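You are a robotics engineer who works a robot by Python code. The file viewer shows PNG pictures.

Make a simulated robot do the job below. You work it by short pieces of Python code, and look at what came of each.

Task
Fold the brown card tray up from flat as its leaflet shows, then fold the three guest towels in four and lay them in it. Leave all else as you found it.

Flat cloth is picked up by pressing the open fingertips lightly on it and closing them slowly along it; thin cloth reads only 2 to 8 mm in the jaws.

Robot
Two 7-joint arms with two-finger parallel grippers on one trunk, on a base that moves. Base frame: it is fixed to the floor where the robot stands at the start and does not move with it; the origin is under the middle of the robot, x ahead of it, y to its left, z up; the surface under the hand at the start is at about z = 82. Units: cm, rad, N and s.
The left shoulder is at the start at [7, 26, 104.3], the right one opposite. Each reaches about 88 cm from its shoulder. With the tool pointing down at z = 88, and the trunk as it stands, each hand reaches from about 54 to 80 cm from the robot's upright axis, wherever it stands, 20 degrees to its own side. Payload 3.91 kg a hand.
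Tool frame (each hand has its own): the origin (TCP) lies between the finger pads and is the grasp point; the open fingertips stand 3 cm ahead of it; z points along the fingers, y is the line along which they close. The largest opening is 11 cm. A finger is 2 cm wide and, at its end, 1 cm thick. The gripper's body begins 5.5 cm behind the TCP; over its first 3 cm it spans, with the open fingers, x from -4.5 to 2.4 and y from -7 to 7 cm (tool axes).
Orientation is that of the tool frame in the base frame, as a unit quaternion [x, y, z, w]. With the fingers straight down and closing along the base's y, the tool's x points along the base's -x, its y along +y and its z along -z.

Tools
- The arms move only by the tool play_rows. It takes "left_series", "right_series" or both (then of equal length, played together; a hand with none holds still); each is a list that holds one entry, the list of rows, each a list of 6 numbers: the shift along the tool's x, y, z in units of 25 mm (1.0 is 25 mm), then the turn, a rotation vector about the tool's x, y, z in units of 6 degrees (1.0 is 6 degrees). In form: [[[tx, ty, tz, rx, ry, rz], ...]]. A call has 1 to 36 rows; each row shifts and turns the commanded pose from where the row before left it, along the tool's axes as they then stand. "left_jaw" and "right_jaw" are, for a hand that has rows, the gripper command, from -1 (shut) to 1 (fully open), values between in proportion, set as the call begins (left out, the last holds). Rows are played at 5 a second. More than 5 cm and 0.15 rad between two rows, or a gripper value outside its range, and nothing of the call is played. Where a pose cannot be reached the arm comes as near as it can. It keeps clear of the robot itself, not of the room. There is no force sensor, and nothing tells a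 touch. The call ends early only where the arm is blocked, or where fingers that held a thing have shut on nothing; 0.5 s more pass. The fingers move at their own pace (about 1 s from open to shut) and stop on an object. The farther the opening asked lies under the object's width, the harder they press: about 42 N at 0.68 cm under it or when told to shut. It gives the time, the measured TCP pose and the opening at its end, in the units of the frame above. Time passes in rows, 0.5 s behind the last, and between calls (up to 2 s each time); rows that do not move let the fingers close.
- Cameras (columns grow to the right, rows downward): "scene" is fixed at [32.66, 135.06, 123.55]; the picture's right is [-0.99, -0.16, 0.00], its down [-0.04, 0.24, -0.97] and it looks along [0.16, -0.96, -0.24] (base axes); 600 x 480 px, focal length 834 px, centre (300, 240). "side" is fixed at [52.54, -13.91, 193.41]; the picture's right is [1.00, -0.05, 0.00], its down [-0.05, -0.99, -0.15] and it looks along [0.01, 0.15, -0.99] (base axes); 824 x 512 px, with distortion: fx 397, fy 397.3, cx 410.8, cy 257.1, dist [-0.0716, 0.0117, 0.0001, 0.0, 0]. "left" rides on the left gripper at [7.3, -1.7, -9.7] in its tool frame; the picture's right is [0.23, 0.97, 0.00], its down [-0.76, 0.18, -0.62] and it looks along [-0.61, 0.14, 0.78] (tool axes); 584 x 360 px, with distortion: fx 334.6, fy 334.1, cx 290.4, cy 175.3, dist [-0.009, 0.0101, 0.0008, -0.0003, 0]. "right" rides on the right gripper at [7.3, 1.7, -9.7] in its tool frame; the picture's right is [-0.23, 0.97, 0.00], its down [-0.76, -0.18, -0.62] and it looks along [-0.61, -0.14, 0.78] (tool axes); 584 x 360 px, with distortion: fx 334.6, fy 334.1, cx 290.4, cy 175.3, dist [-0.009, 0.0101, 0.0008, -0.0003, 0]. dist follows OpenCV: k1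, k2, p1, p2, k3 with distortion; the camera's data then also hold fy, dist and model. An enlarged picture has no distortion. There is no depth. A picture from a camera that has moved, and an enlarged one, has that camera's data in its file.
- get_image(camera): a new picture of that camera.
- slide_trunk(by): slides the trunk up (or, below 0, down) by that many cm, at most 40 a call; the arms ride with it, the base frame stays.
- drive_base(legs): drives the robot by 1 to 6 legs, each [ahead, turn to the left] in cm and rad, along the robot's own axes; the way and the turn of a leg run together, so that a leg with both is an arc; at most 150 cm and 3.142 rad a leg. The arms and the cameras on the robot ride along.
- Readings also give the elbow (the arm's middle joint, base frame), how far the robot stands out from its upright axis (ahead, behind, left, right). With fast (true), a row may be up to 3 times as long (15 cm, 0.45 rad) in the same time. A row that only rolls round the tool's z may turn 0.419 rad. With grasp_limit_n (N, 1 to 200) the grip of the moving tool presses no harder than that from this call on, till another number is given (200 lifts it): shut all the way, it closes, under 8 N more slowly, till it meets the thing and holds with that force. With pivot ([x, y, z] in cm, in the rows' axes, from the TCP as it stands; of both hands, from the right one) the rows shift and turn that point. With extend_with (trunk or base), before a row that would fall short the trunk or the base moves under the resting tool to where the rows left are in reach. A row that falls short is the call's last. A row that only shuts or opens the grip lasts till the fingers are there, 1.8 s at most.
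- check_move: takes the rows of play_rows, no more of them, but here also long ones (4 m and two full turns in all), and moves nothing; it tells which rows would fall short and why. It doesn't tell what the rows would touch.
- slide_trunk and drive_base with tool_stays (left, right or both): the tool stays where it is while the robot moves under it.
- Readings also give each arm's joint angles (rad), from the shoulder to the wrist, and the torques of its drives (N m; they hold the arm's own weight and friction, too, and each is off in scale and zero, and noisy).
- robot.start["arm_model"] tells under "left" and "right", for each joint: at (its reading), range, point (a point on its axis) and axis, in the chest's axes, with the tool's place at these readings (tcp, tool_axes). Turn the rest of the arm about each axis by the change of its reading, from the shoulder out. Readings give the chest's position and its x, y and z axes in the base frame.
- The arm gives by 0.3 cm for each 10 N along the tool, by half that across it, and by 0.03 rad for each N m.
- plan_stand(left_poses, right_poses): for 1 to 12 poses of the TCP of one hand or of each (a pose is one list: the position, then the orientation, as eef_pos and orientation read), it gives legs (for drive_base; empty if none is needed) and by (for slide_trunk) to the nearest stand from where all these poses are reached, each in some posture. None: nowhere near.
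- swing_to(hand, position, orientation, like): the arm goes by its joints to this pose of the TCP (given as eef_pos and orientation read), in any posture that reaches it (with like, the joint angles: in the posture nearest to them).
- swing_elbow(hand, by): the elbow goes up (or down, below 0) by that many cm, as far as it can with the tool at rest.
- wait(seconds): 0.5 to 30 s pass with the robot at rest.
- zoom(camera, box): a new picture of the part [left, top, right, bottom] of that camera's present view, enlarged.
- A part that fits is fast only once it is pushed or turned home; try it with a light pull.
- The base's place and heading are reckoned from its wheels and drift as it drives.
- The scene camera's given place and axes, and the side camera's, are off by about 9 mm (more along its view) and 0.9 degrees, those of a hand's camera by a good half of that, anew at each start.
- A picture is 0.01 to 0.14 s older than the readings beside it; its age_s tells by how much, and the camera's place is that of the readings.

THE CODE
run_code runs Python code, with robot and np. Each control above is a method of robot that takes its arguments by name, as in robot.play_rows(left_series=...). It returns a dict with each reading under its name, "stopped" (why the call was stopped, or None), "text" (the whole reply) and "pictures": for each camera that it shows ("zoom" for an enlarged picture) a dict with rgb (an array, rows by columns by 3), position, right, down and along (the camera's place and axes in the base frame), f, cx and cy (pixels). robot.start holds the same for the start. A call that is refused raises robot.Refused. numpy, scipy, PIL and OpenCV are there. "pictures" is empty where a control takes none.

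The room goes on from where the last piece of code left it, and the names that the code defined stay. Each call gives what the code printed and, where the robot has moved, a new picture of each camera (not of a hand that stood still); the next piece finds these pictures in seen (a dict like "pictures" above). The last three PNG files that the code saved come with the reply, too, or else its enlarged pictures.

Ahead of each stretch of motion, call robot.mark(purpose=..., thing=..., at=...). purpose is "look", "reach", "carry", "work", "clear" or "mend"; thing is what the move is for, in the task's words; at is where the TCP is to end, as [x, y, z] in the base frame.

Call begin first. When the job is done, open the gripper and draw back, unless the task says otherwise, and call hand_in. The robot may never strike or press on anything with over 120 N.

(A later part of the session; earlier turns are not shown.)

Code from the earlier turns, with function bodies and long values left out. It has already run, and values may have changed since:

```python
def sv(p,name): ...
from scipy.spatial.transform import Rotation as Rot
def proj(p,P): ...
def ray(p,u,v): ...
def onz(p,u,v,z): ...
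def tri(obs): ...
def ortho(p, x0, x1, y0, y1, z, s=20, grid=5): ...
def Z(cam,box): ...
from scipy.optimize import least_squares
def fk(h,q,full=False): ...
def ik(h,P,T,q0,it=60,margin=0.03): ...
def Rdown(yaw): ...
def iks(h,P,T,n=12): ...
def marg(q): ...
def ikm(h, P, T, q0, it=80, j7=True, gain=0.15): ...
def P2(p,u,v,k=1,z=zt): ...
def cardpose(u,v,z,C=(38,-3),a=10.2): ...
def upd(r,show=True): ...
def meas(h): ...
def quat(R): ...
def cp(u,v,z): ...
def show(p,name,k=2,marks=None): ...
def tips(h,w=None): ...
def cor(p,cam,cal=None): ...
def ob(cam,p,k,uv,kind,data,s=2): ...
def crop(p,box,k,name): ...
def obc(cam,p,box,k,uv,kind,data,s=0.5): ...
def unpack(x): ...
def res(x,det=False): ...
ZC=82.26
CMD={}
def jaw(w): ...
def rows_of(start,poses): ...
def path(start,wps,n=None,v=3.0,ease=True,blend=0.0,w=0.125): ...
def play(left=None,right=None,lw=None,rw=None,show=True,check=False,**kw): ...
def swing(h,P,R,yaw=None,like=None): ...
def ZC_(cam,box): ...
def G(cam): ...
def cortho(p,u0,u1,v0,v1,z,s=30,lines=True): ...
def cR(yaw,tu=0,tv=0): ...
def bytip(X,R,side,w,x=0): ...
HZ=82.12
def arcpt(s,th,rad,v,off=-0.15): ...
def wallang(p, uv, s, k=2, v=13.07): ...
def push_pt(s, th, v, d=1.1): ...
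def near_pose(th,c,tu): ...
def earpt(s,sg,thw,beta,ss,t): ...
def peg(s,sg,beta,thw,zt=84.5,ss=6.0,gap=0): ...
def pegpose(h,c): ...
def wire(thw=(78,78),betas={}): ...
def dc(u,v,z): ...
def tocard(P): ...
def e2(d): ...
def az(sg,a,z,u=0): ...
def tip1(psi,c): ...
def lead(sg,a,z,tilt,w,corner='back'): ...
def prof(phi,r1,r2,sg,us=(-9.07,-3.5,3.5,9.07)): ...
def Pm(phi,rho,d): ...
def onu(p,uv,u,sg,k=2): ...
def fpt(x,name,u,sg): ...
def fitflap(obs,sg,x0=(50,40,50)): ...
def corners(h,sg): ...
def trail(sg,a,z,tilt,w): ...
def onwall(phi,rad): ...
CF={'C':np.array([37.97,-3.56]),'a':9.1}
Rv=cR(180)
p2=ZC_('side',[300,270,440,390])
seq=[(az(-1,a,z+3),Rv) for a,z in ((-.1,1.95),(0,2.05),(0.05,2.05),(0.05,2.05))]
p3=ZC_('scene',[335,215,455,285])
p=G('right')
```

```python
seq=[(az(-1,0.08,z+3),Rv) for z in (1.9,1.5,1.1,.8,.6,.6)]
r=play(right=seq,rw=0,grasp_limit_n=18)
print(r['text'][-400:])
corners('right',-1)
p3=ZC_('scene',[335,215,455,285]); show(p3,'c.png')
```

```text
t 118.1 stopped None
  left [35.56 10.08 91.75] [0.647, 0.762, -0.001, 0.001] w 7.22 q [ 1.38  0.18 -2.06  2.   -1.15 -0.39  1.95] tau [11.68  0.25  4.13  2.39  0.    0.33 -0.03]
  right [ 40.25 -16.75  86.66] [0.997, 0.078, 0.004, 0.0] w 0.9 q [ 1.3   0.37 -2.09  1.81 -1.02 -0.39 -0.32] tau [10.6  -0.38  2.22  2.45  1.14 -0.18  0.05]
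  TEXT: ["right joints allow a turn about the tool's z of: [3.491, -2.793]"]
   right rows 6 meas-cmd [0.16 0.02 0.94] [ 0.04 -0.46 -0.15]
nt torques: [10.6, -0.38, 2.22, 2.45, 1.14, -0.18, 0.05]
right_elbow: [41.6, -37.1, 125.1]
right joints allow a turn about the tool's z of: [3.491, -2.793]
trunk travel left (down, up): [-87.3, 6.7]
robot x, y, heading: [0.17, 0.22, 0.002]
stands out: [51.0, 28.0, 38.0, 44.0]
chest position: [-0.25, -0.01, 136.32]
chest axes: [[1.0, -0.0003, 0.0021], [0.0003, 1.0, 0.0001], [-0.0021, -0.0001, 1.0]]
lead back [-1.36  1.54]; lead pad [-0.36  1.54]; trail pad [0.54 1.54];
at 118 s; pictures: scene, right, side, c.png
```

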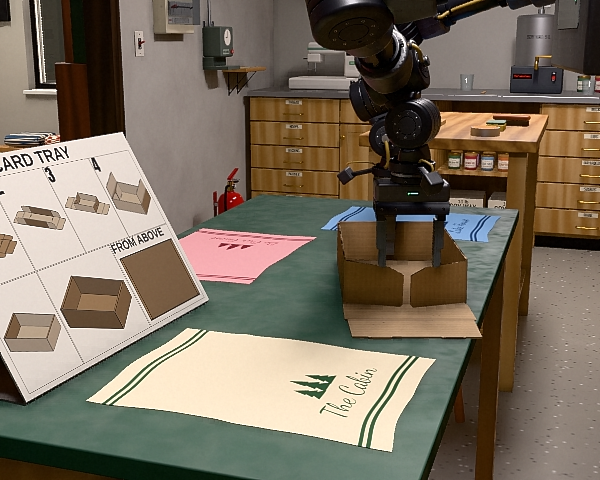

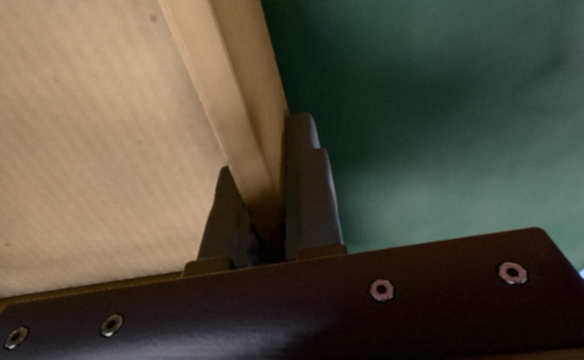

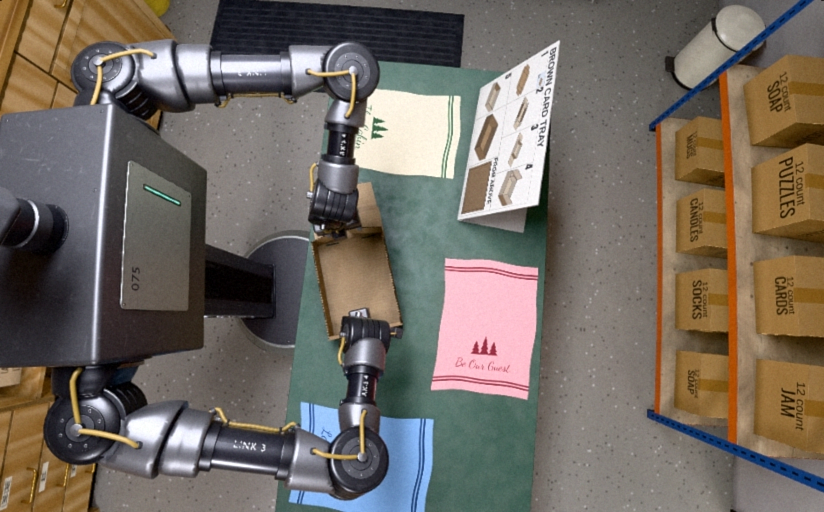

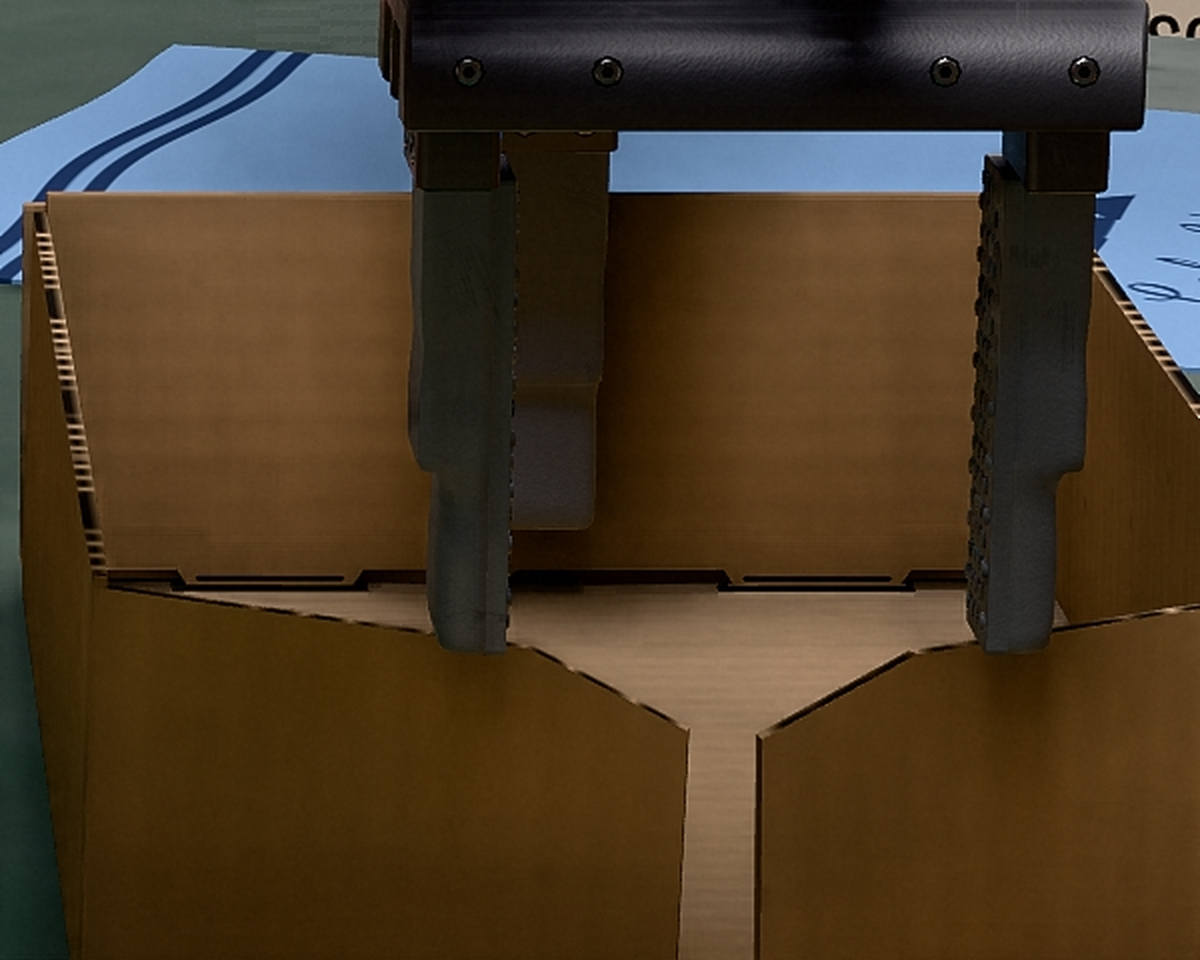

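```python
def leanpose(sg,a,tau,zc,uc=0.0):
    # pinching the end wall; the hand leans along the wall by tau about the TCP, which is at height zc
    return (az(sg,a,zc,uc),cR(180,tu=tau))
seq=[leanpose(-1,.08,t,z,u) for t,z,u in ((0,4.3,0),(3,4.55,0),(9,4.6,.1),(16,4.6,.2),(22,4.65,.3),(26,4.7,.3),(27,4.7,.3))]
play(right=seq+[leanpose(-1,.08,27,3.2,.3)],check=True)
robot.mark(purpose='work',thing='top of the right inner wall of the brown card tray',at=leanpose(-1,.08,27,3.6,.3)[0].tolist())
r=play(right=seq,rw=0,grasp_limit_n=14)
p3=ZC_('scene',[335,190,475,290]); show(p3,'c.png')
```

```text
every row is in reach
t 120.1 stopped None
  left [35.61 10.09 91.74] [0.647, 0.763, -0.002, 0.001] w 7.22 q [ 1.38  0.18 -2.06  2.   -1.15 -0.39  1.95] tau [11.54  0.76  4.2   1.67 -0.19  0.08 -0.13]
  right [ 40.4  -16.68  86.71] [0.971, 0.079, 0.224, -0.018] w 0.9 q [ 1.22  0.43 -2.17  2.01 -0.79 -1.03 -0.39] tau [20.07  3.8   6.05  4.15 -0.01 -1.87  0.29]
  TEXT: ["right joints allow a turn about the tool's z of: [6.283, -2.793]"]
   right rows 7 meas-cmd [ 0.02  0.04 -0.11] [-0.19  1.    0.2 ]
at 120 s; pictures: scene, right, side, c.png
```

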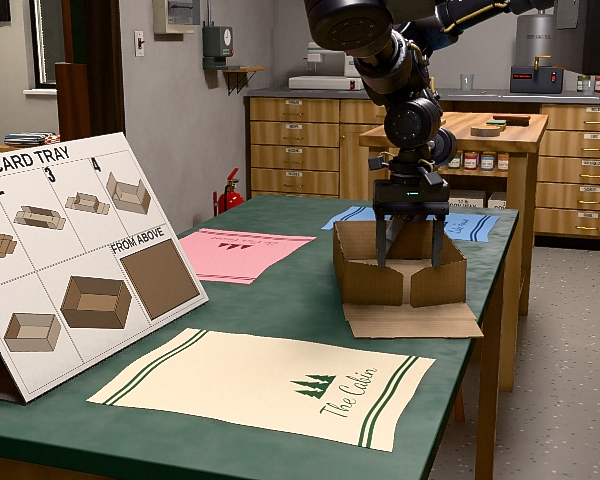

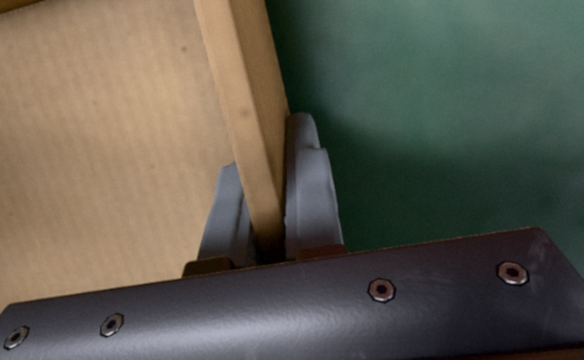

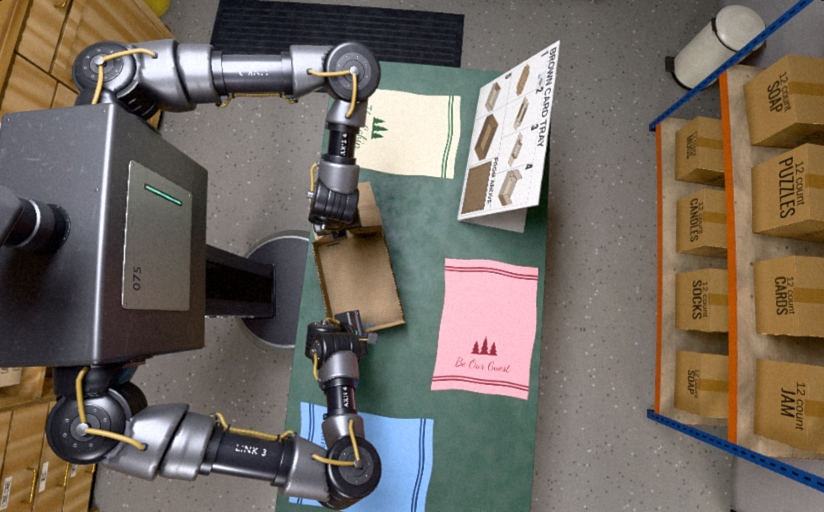

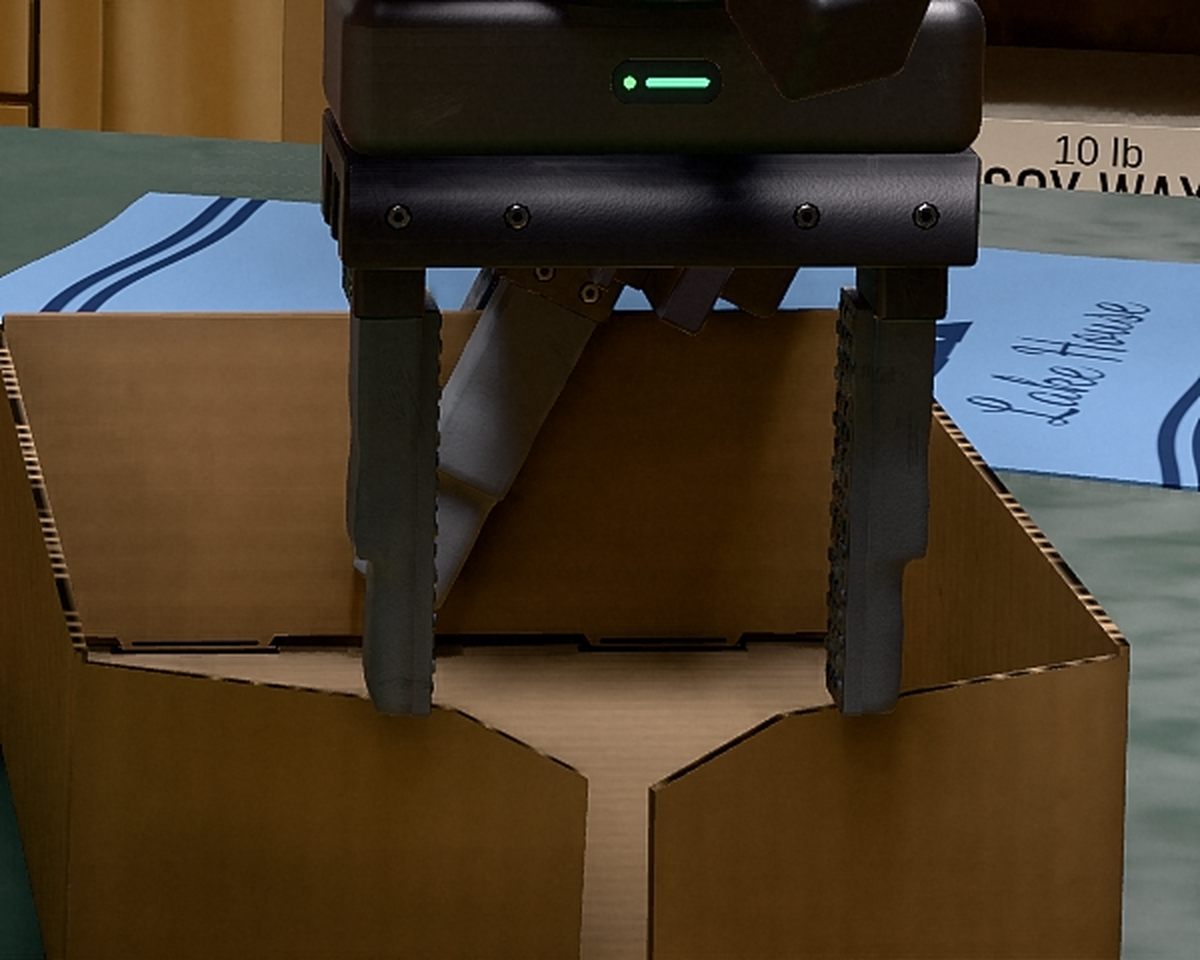

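```python
seq=[leanpose(-1,.08,27,z,.3) for z in (4.3,3.8,3.3,2.9,2.7,2.7)]
r=play(right=seq)
p3=ZC_('scene',[330,205,470,290]); show(p3,'c.png')
p4=ZC_('scene',[335,235,435,275]); show(p4,'b.png')
```

```text
t 121.5 stopped None
  left [35.51 10.21 91.76] [0.647, 0.763, -0.002, 0.002] w 7.19 q [ 1.38  0.18 -2.06  2.   -1.15 -0.39  1.94] tau [11.2  -0.31  4.04  2.55  0.16  0.38 -0.09]
  right [ 40.44 -16.69  86.14] [0.972, 0.079, 0.221, -0.02] w 0.93 q [ 1.18  0.47 -2.12  1.99 -0.76 -1.02 -0.47] tau [ 5.11  3.78 -2.36 -1.   -0.7   1.11  0.24]
  TEXT: ["right joints allow a turn about the tool's z of: [6.283, -2.793]"]
   right rows 6 meas-cmd [0.06 0.03 1.32] [0.01 1.38 0.25]
at 122 s; pictures: scene, right, side, c.png, b.png
```

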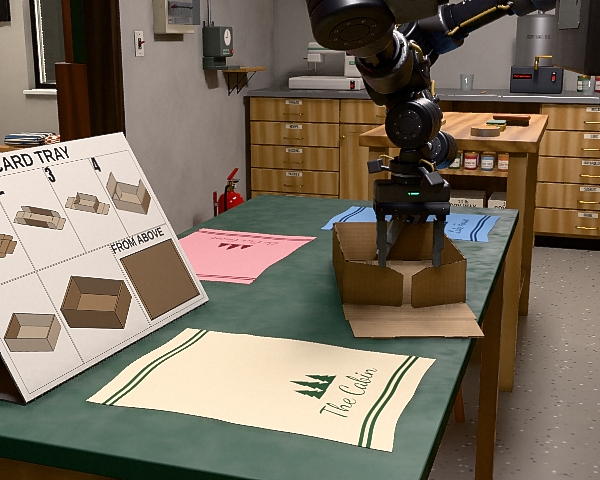

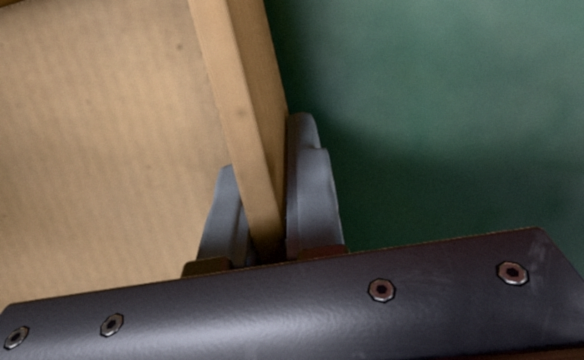

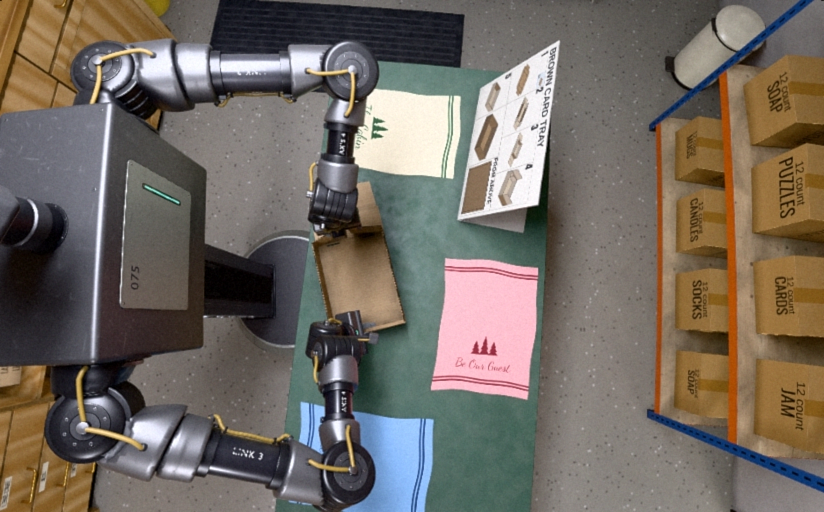

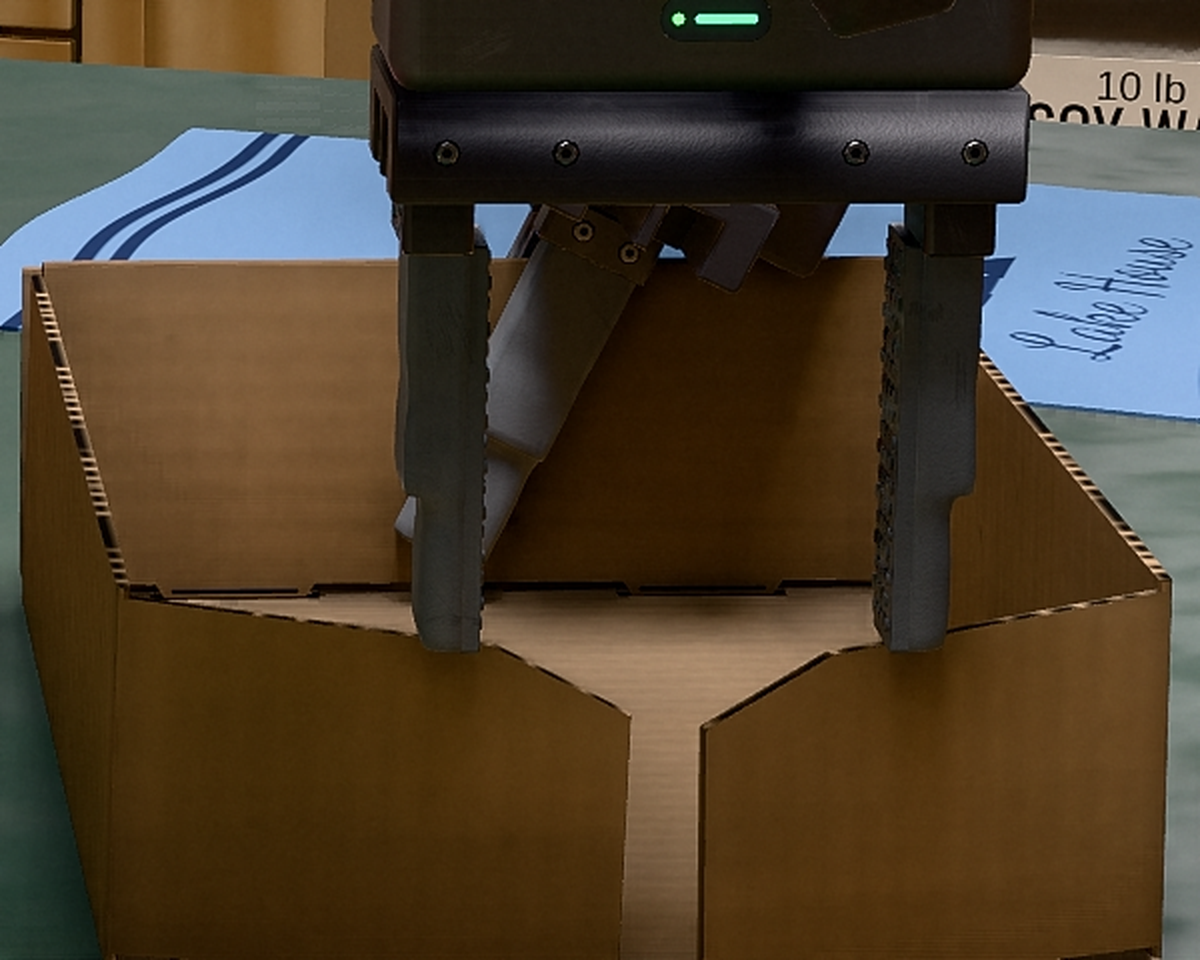

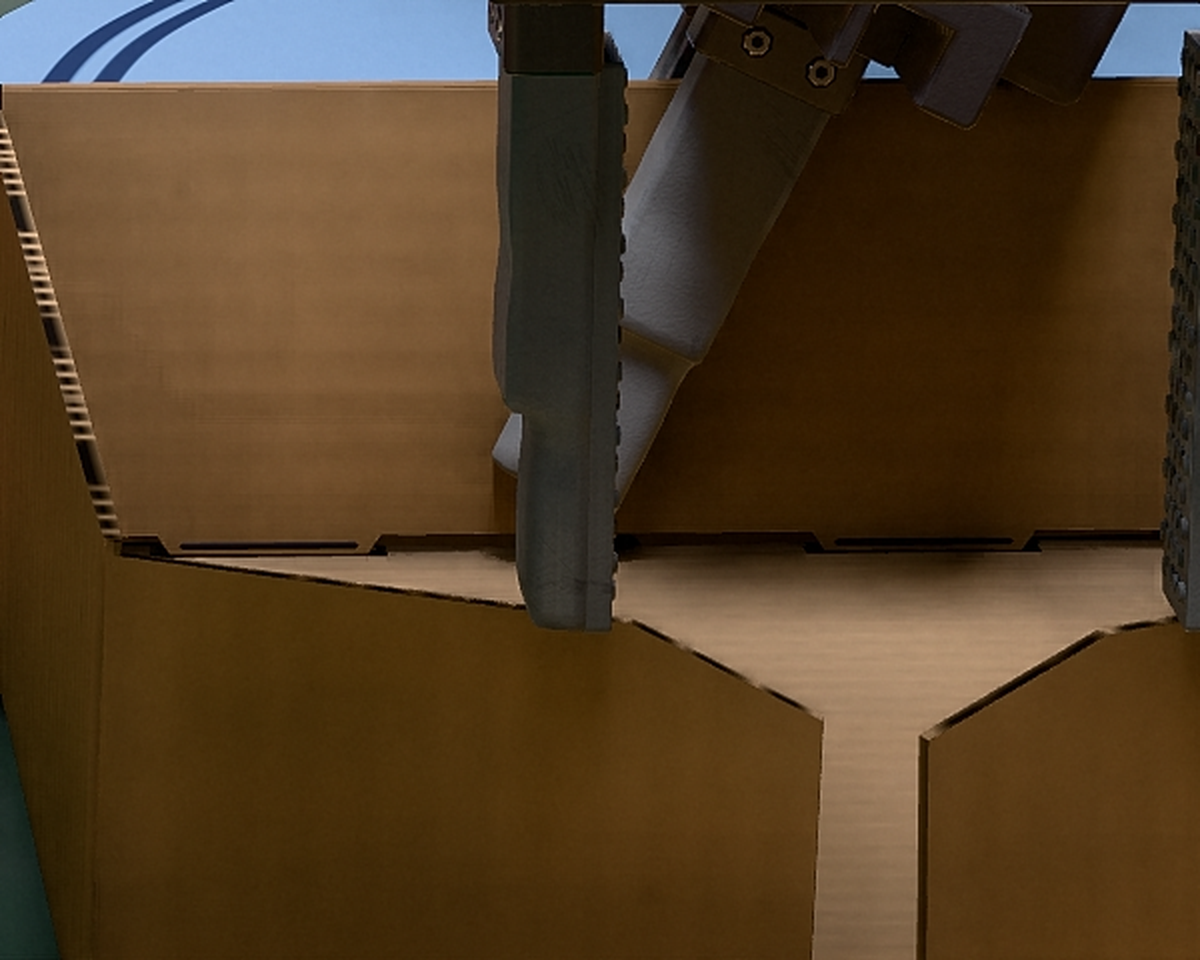

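```python
seq=[leanpose(-1,.08,27.5,z,.3) for z in (2.5,2.25,2.1,2.1)]
r=play(right=seq,rw=0,grasp_limit_n=9)
print([k for k in r.keys()])
p4=ZC_('scene',[335,235,435,275]); show(p4,'b.png')
p=G('right'); show(p,'a.png')
```

```text
t 122.7 stopped stopped in row 4 (right hand): the arm was blocked; the commanded pose is now the measured one
  left [35.74 10.15 91.8 ] [0.647, 0.762, -0.002, 0.0] w 7.22 q [ 1.38  0.19 -2.06  2.   -1.16 -0.38  1.94] tau [13.58  0.4   6.18  2.53  0.15  0.09 -0.07]
  right [ 40.57 -16.9   86.08] [0.975, 0.078, 0.206, -0.021] w 0.96 q [ 1.18  0.47 -2.1   1.99 -0.8  -0.98 -0.45] tau [14.55  2.26  4.48  4.15  0.7  -0.58  0.16]
  TEXT: ["right joints allow a turn about the tool's z of: [6.283, -2.793]", 'stopped in row 4 (right hand): the arm was blocked; the commanded pose is now the measured one']
   right rows 4 meas-cmd [ 0.19 -0.18  1.86] [-0.08  3.63  0.17]
STOPPED stopped in row 4 (right hand): the arm was blocked; the commanded pose is now the measured one
['stopped', 'text', 'time', 'left_eef_pos', 'left_orientation', 'left_width', 'left_joint angles', 'left_joint torques', 'left_elbow', 'right_eef_pos', 'right_orientation', 'right_width', 'right_joint angles', 'right_joint torques', 'right_elbow', "right joints allow a turn about the tool's z of", 'trunk travel left (down, up)', 'robot x, y, heading', 'stands out', 'chest position', 'chest axes', 'stopped in row 4 (right hand)', 'pictures']
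at 123 s; pictures: scene, side, b.png, a.png
```

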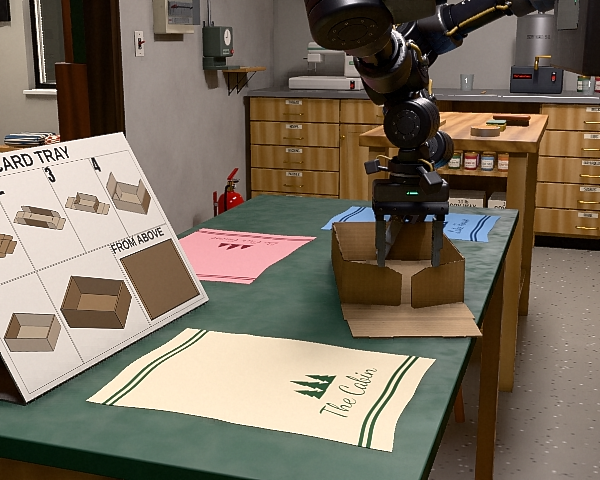

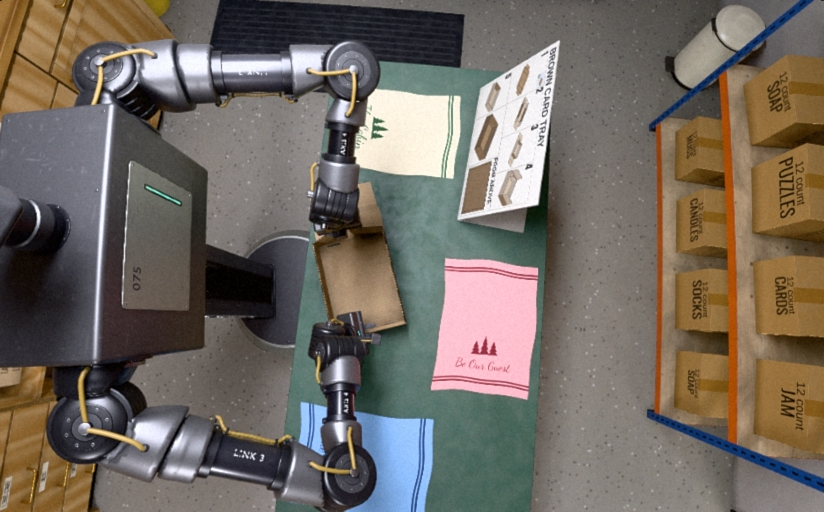

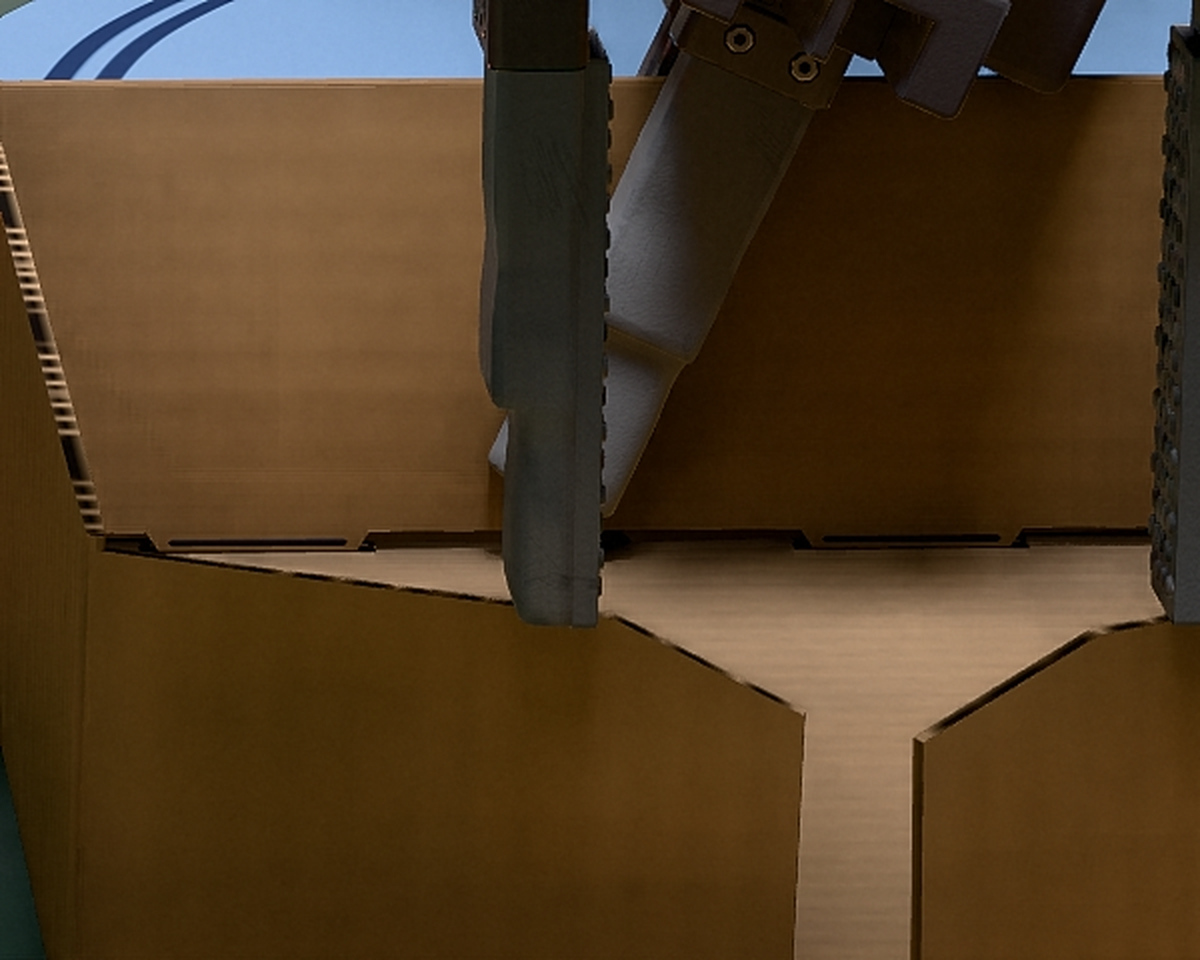

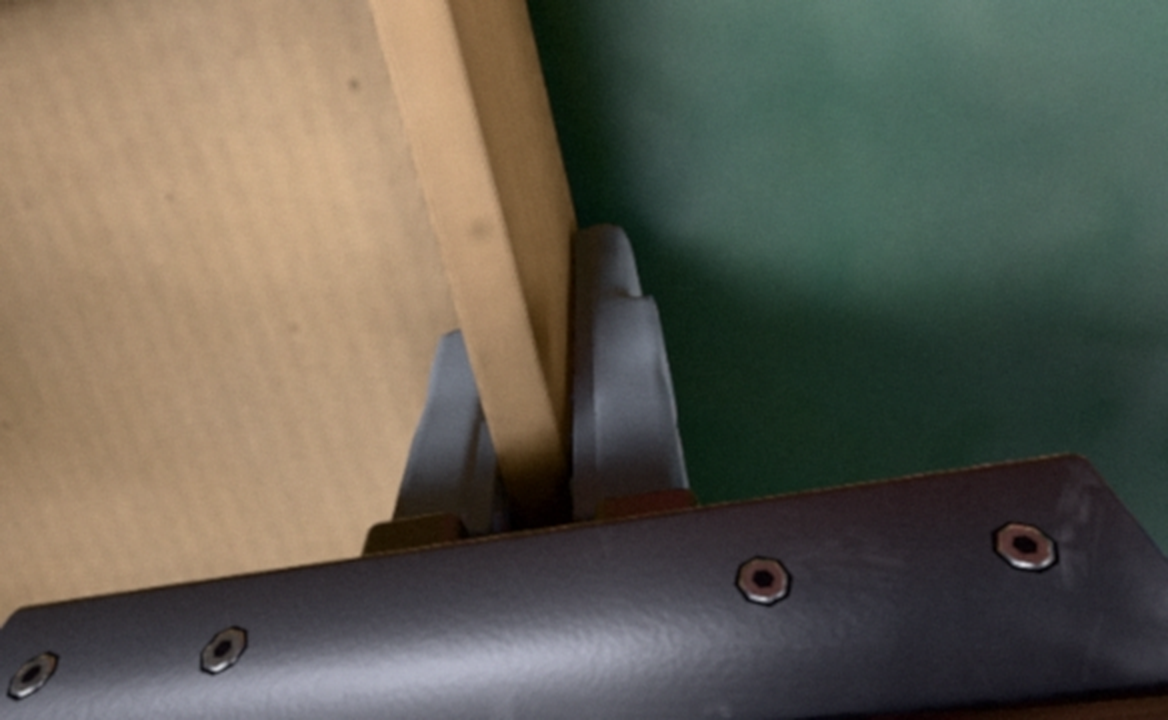

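```python
CMD['right']=meas('right'); CMD['left']=meas('left')
P,R=CMD['right']
robot.mark(purpose='clear',thing='right inner wall of the brown card tray',at=(P+[0,0,.8]).tolist())
r=play(right=[(P,R),(P,R),(P+[0,0,.3],R),(P+[0,0,.8],R)],rw=2.8,grasp_limit_n=200)
p4=ZC_('scene',[330,215,450,285]); show(p4,'b.png')
p=G('right'); show(p,'a.png')
```

```text
t 125.0 stopped None
  left [35.72 10.16 91.8 ] [0.647, 0.762, -0.002, 0.001] w 7.22 q [ 1.38  0.18 -2.06  2.   -1.16 -0.39  1.95] tau [13.54  0.44  6.07  1.9   0.01  0.04 -0.08]
  right [ 40.49 -16.81  86.66] [0.973, 0.077, 0.215, -0.027] w 2.85 q [ 1.18  0.48 -2.1   2.01 -0.78 -1.01 -0.46] tau [16.9   3.3   5.26  5.71  0.16 -0.56  0.06]
  TEXT: ["right joints allow a turn about the tool's z of: [6.283, -2.793]"]
   right rows 4 meas-cmd [-0.08  0.09 -0.22] [ 0.78 -1.    0.03]
at 125 s; pictures: scene, right, side, b.png, a.png
```

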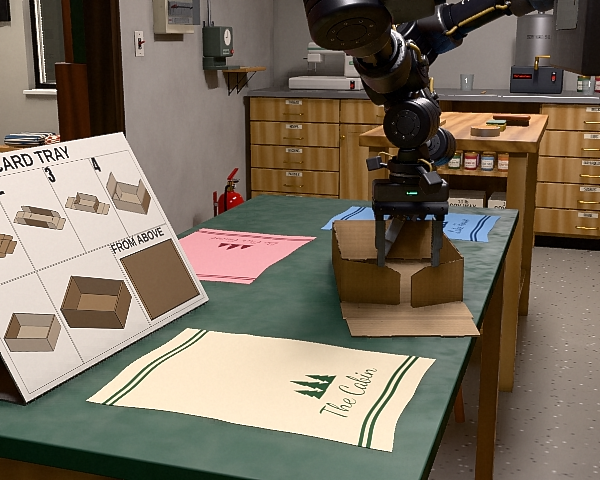

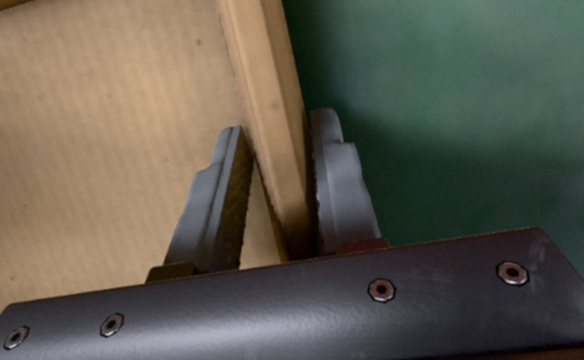

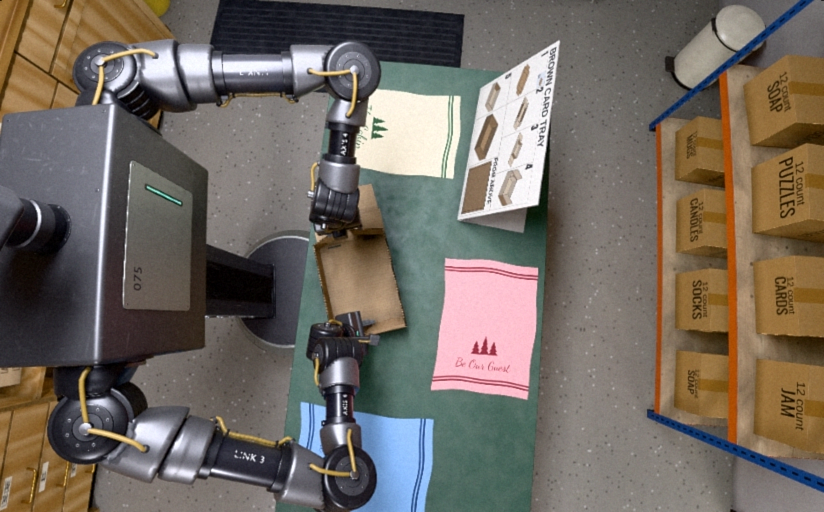

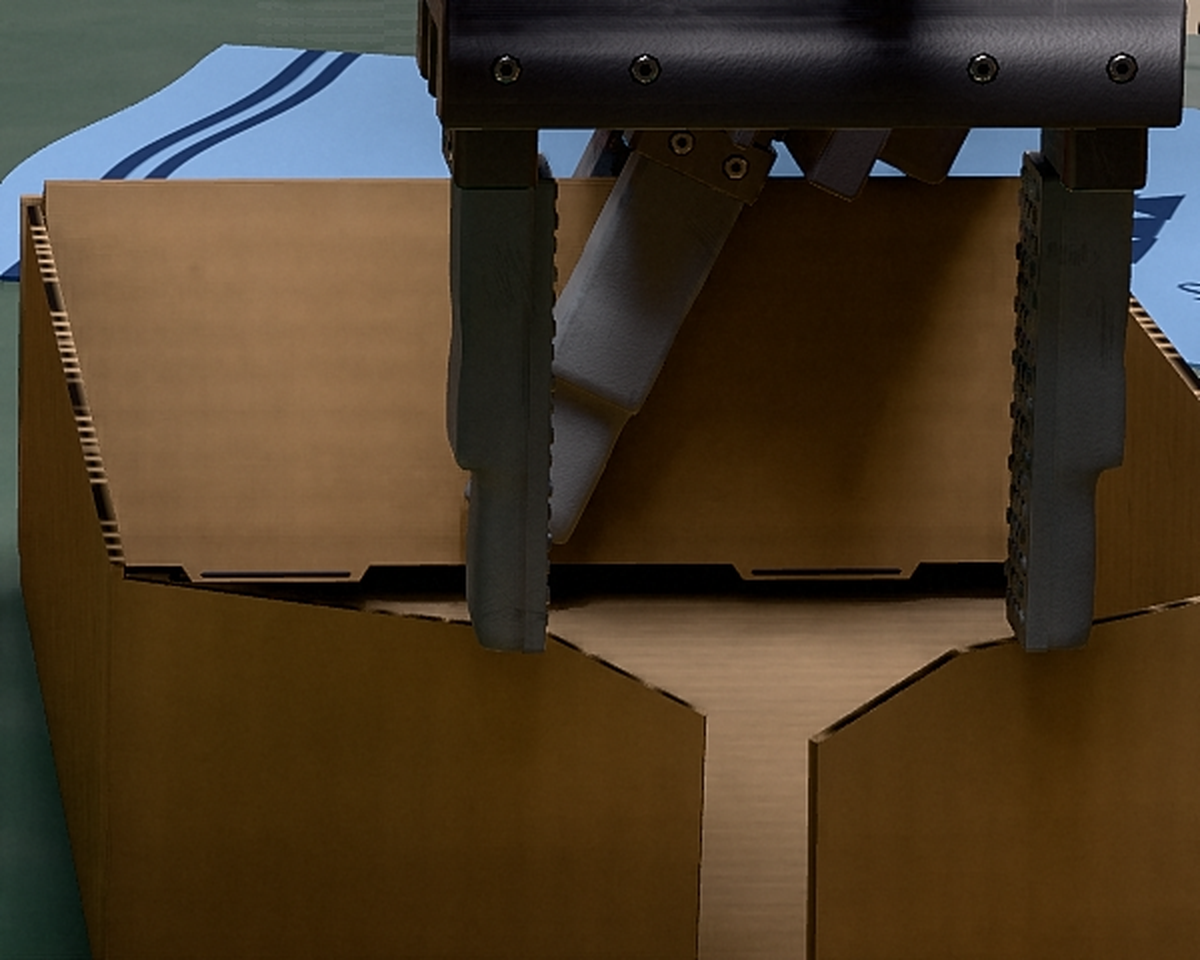

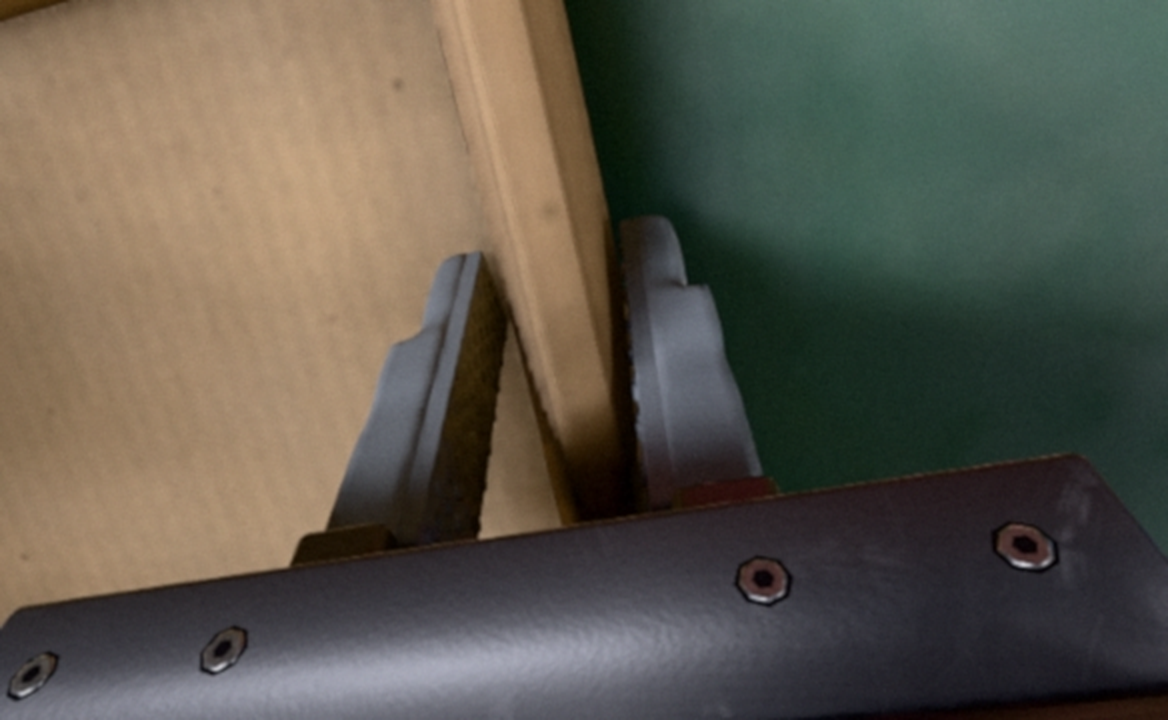

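```python
p2=ZC_('side',[300,175,420,345]); 
def boxpts(thw=91):
    return [arcpt(s,thw,7.18,sg*13.07,0) for s in(-1,1) for sg in(-1,1)]+[cp(s*9.07,28.45,ZC) for s in(-1,1)]+[cp(s*9.8,20.7,ZC) for s in(-1,1)]
show(p2,'a.png',marks=boxpts())
p3=ZC_('scene',[320,205,490,345]); show(p3,'b.png',marks=boxpts())
p=G('left'); show(p,'c.png',k=1)
```

```text
at 125 s; pictures: a.png, b.png, c.png
```

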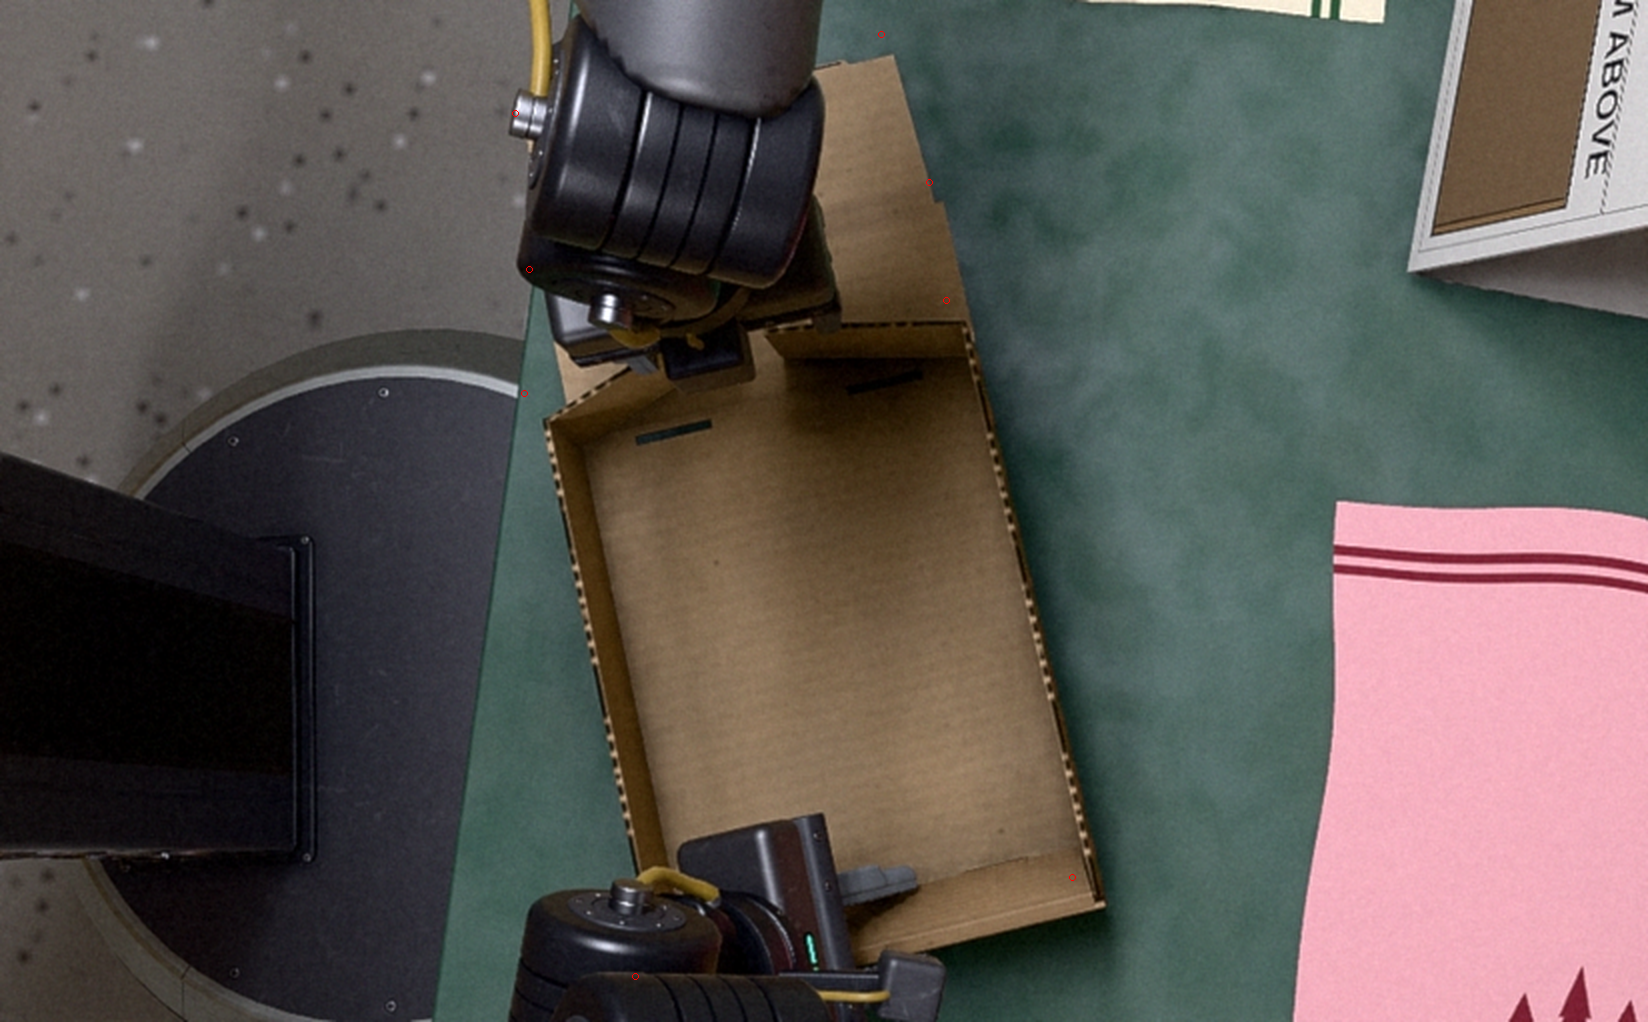

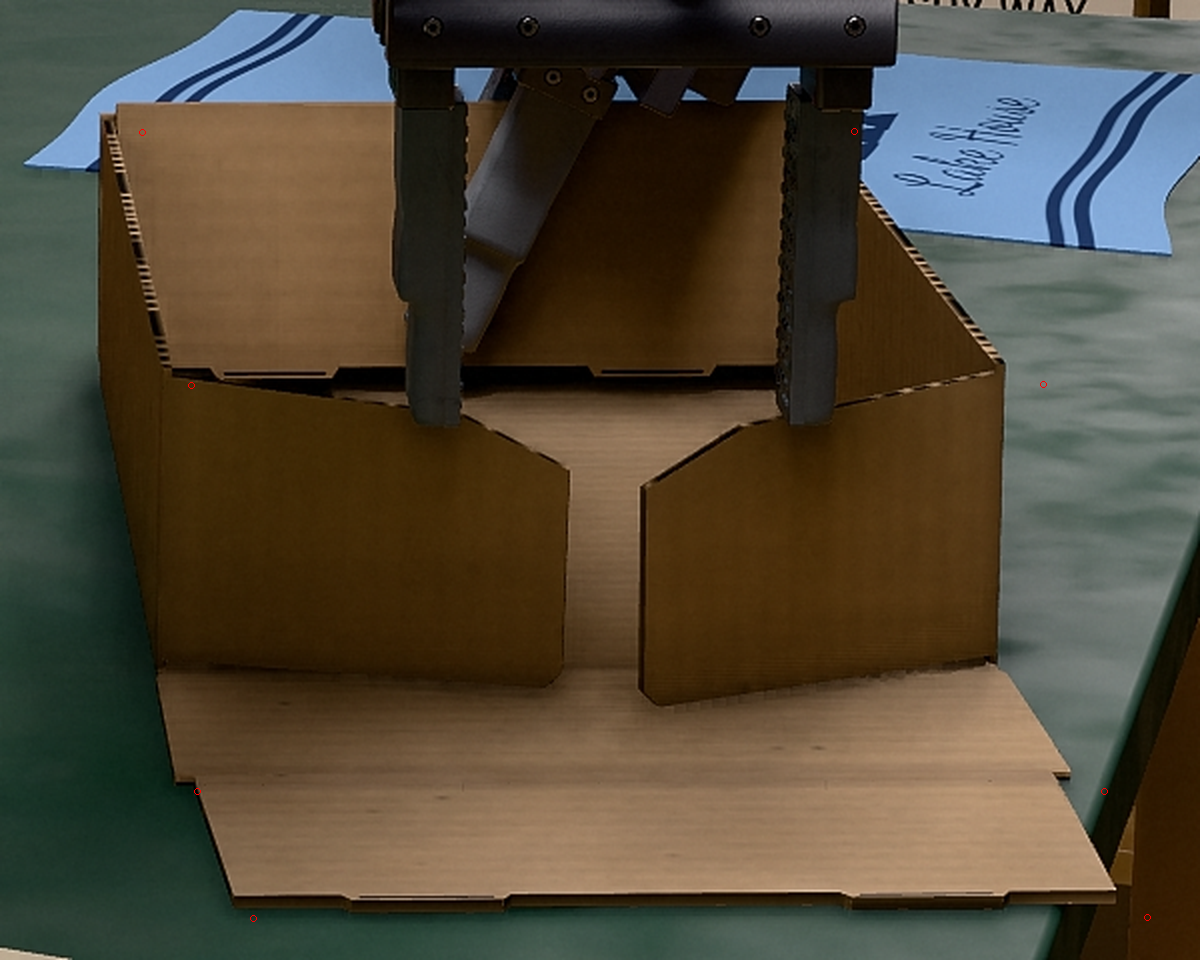

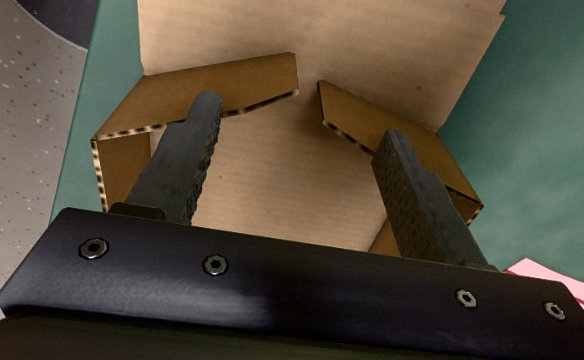

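```python
def fitcard(obs):
    f=lambda x:np.concatenate([((proj(p,cardpose(u,v,z,x[:2],x[2]))+.5)*2-.5-uv)/(p['f']*2/np.linalg.norm(cp(u,v,z)-p['position'])) for p,uv,(u,v,z) in obs])
    s=least_squares(f,[*CF['C'],CF['a']]); print(s.x,np.abs(s.fun).max()); CF['C']=s.x[:2];CF['a']=s.x[2]
fitcard([(p2,(637,445),(-6.96,12.47,ZC)),(p2,(712,429),(-3.29,12.47,ZC)),(p2,(921,368),(6.96,12.9,ZC)),(p2,(893,55),(9.07,28.45,ZC)),(p2,(944,202),(9.8,20.72,ZC)),(p3,(233,897),(9.07,28.45,ZC)),(p3,(1114,888),(-9.07,28.45,ZC)),(p3,(176,780),(9.8,20.72,ZC)),(p3,(1069,774),(-9.8,20.72,ZC)),(p2,(1103,908),(9.8,-13.45,HZ+7.3)),(p3,(100,116),(9.8,-13.3,HZ+7.4))])
corners('right',-1); P,R=meas('right'); print(tocard(P)); A=Rot.from_euler('z',-CF['a'],degrees=True).as_matrix(); print(A@R)
# the true command is the free-air pose; take it from the reading
print(tocard(meas('left')[0]))
```

```text
[38.87 -4.68  9.82] 0.1329137438861207
lead back [-3.53  1.87]; lead pad [-2.53  1.85]; trail pad [0.32 1.79]; 
[ -0.48 -12.23  86.66]
[[ 0.91 -0.01  0.42]
 [-0.02 -1.    0.01]
 [ 0.42 -0.02 -0.91]]
[-0.58 15.16 91.8 ]
at 125 s; pictures: none, as the robot has not moved
```

```python
CMD['right']=meas('right'); CMD['left']=meas('left')
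def lp(sg,a,tau,zc,delta,uc=-0.4): 
    A=Rot.from_euler('z',CF['a'],degrees=True).as_matrix()
    return (az(sg,a,zc,uc),A@Rot.from_euler('x',sg*delta,degrees=True).as_matrix()@A.T@cR(180,tu=tau))
print(A@lp(-1,0,25,4,3)[1][:,2])
seq=[lp(-1,a,25,z,d) for a,z,d in ((-.7,4.55,0),(-.4,4.55,1),(-.3,4.6,2),(-.25,4.6,3),(-.25,4.6,3))]
robot.mark(purpose='mend',thing='right inner wall of the brown card tray',at=seq[-1][0].tolist())
r=play(right=seq,left=[(CMD['left'][0]-[0,0,.2],CMD['left'][1])],rw=0,grasp_limit_n=40)
p4=ZC_('scene',[333,235,433,275]); show(p4,'b.png')
```

```text
[ 0.42 -0.05 -0.91]
t 126.2 stopped None
  left [35.71 10.18 91.75] [0.648, 0.762, -0.002, 0.001] w 7.19 q [ 1.38  0.19 -2.06  2.   -1.15 -0.39  1.94] tau [12.8  -0.41  5.44  1.53  0.24 -0.06 -0.05]
  right [ 40.5  -17.37  86.93] [0.972, 0.088, 0.217, -0.006] w 0.84 q [ 1.19  0.46 -2.1   2.01 -0.89 -1.02 -0.38] tau [18.75  4.33  4.69  4.18 -0.9  -1.38 -0.03]
  TEXT: ["left joints allow a turn about the tool's z of: [5.061, -1.047]", "right joints allow a turn about the tool's z of: [6.283, -2.967]"]
   left rows 5 meas-cmd [-0.01  0.02  0.15] [ 0.   -0.   -0.09]
   right rows 5 meas-cmd [-0.2   0.23  0.21] [1.46 0.22 0.2 ]
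at 126 s; pictures: scene, right, side, b.png
```

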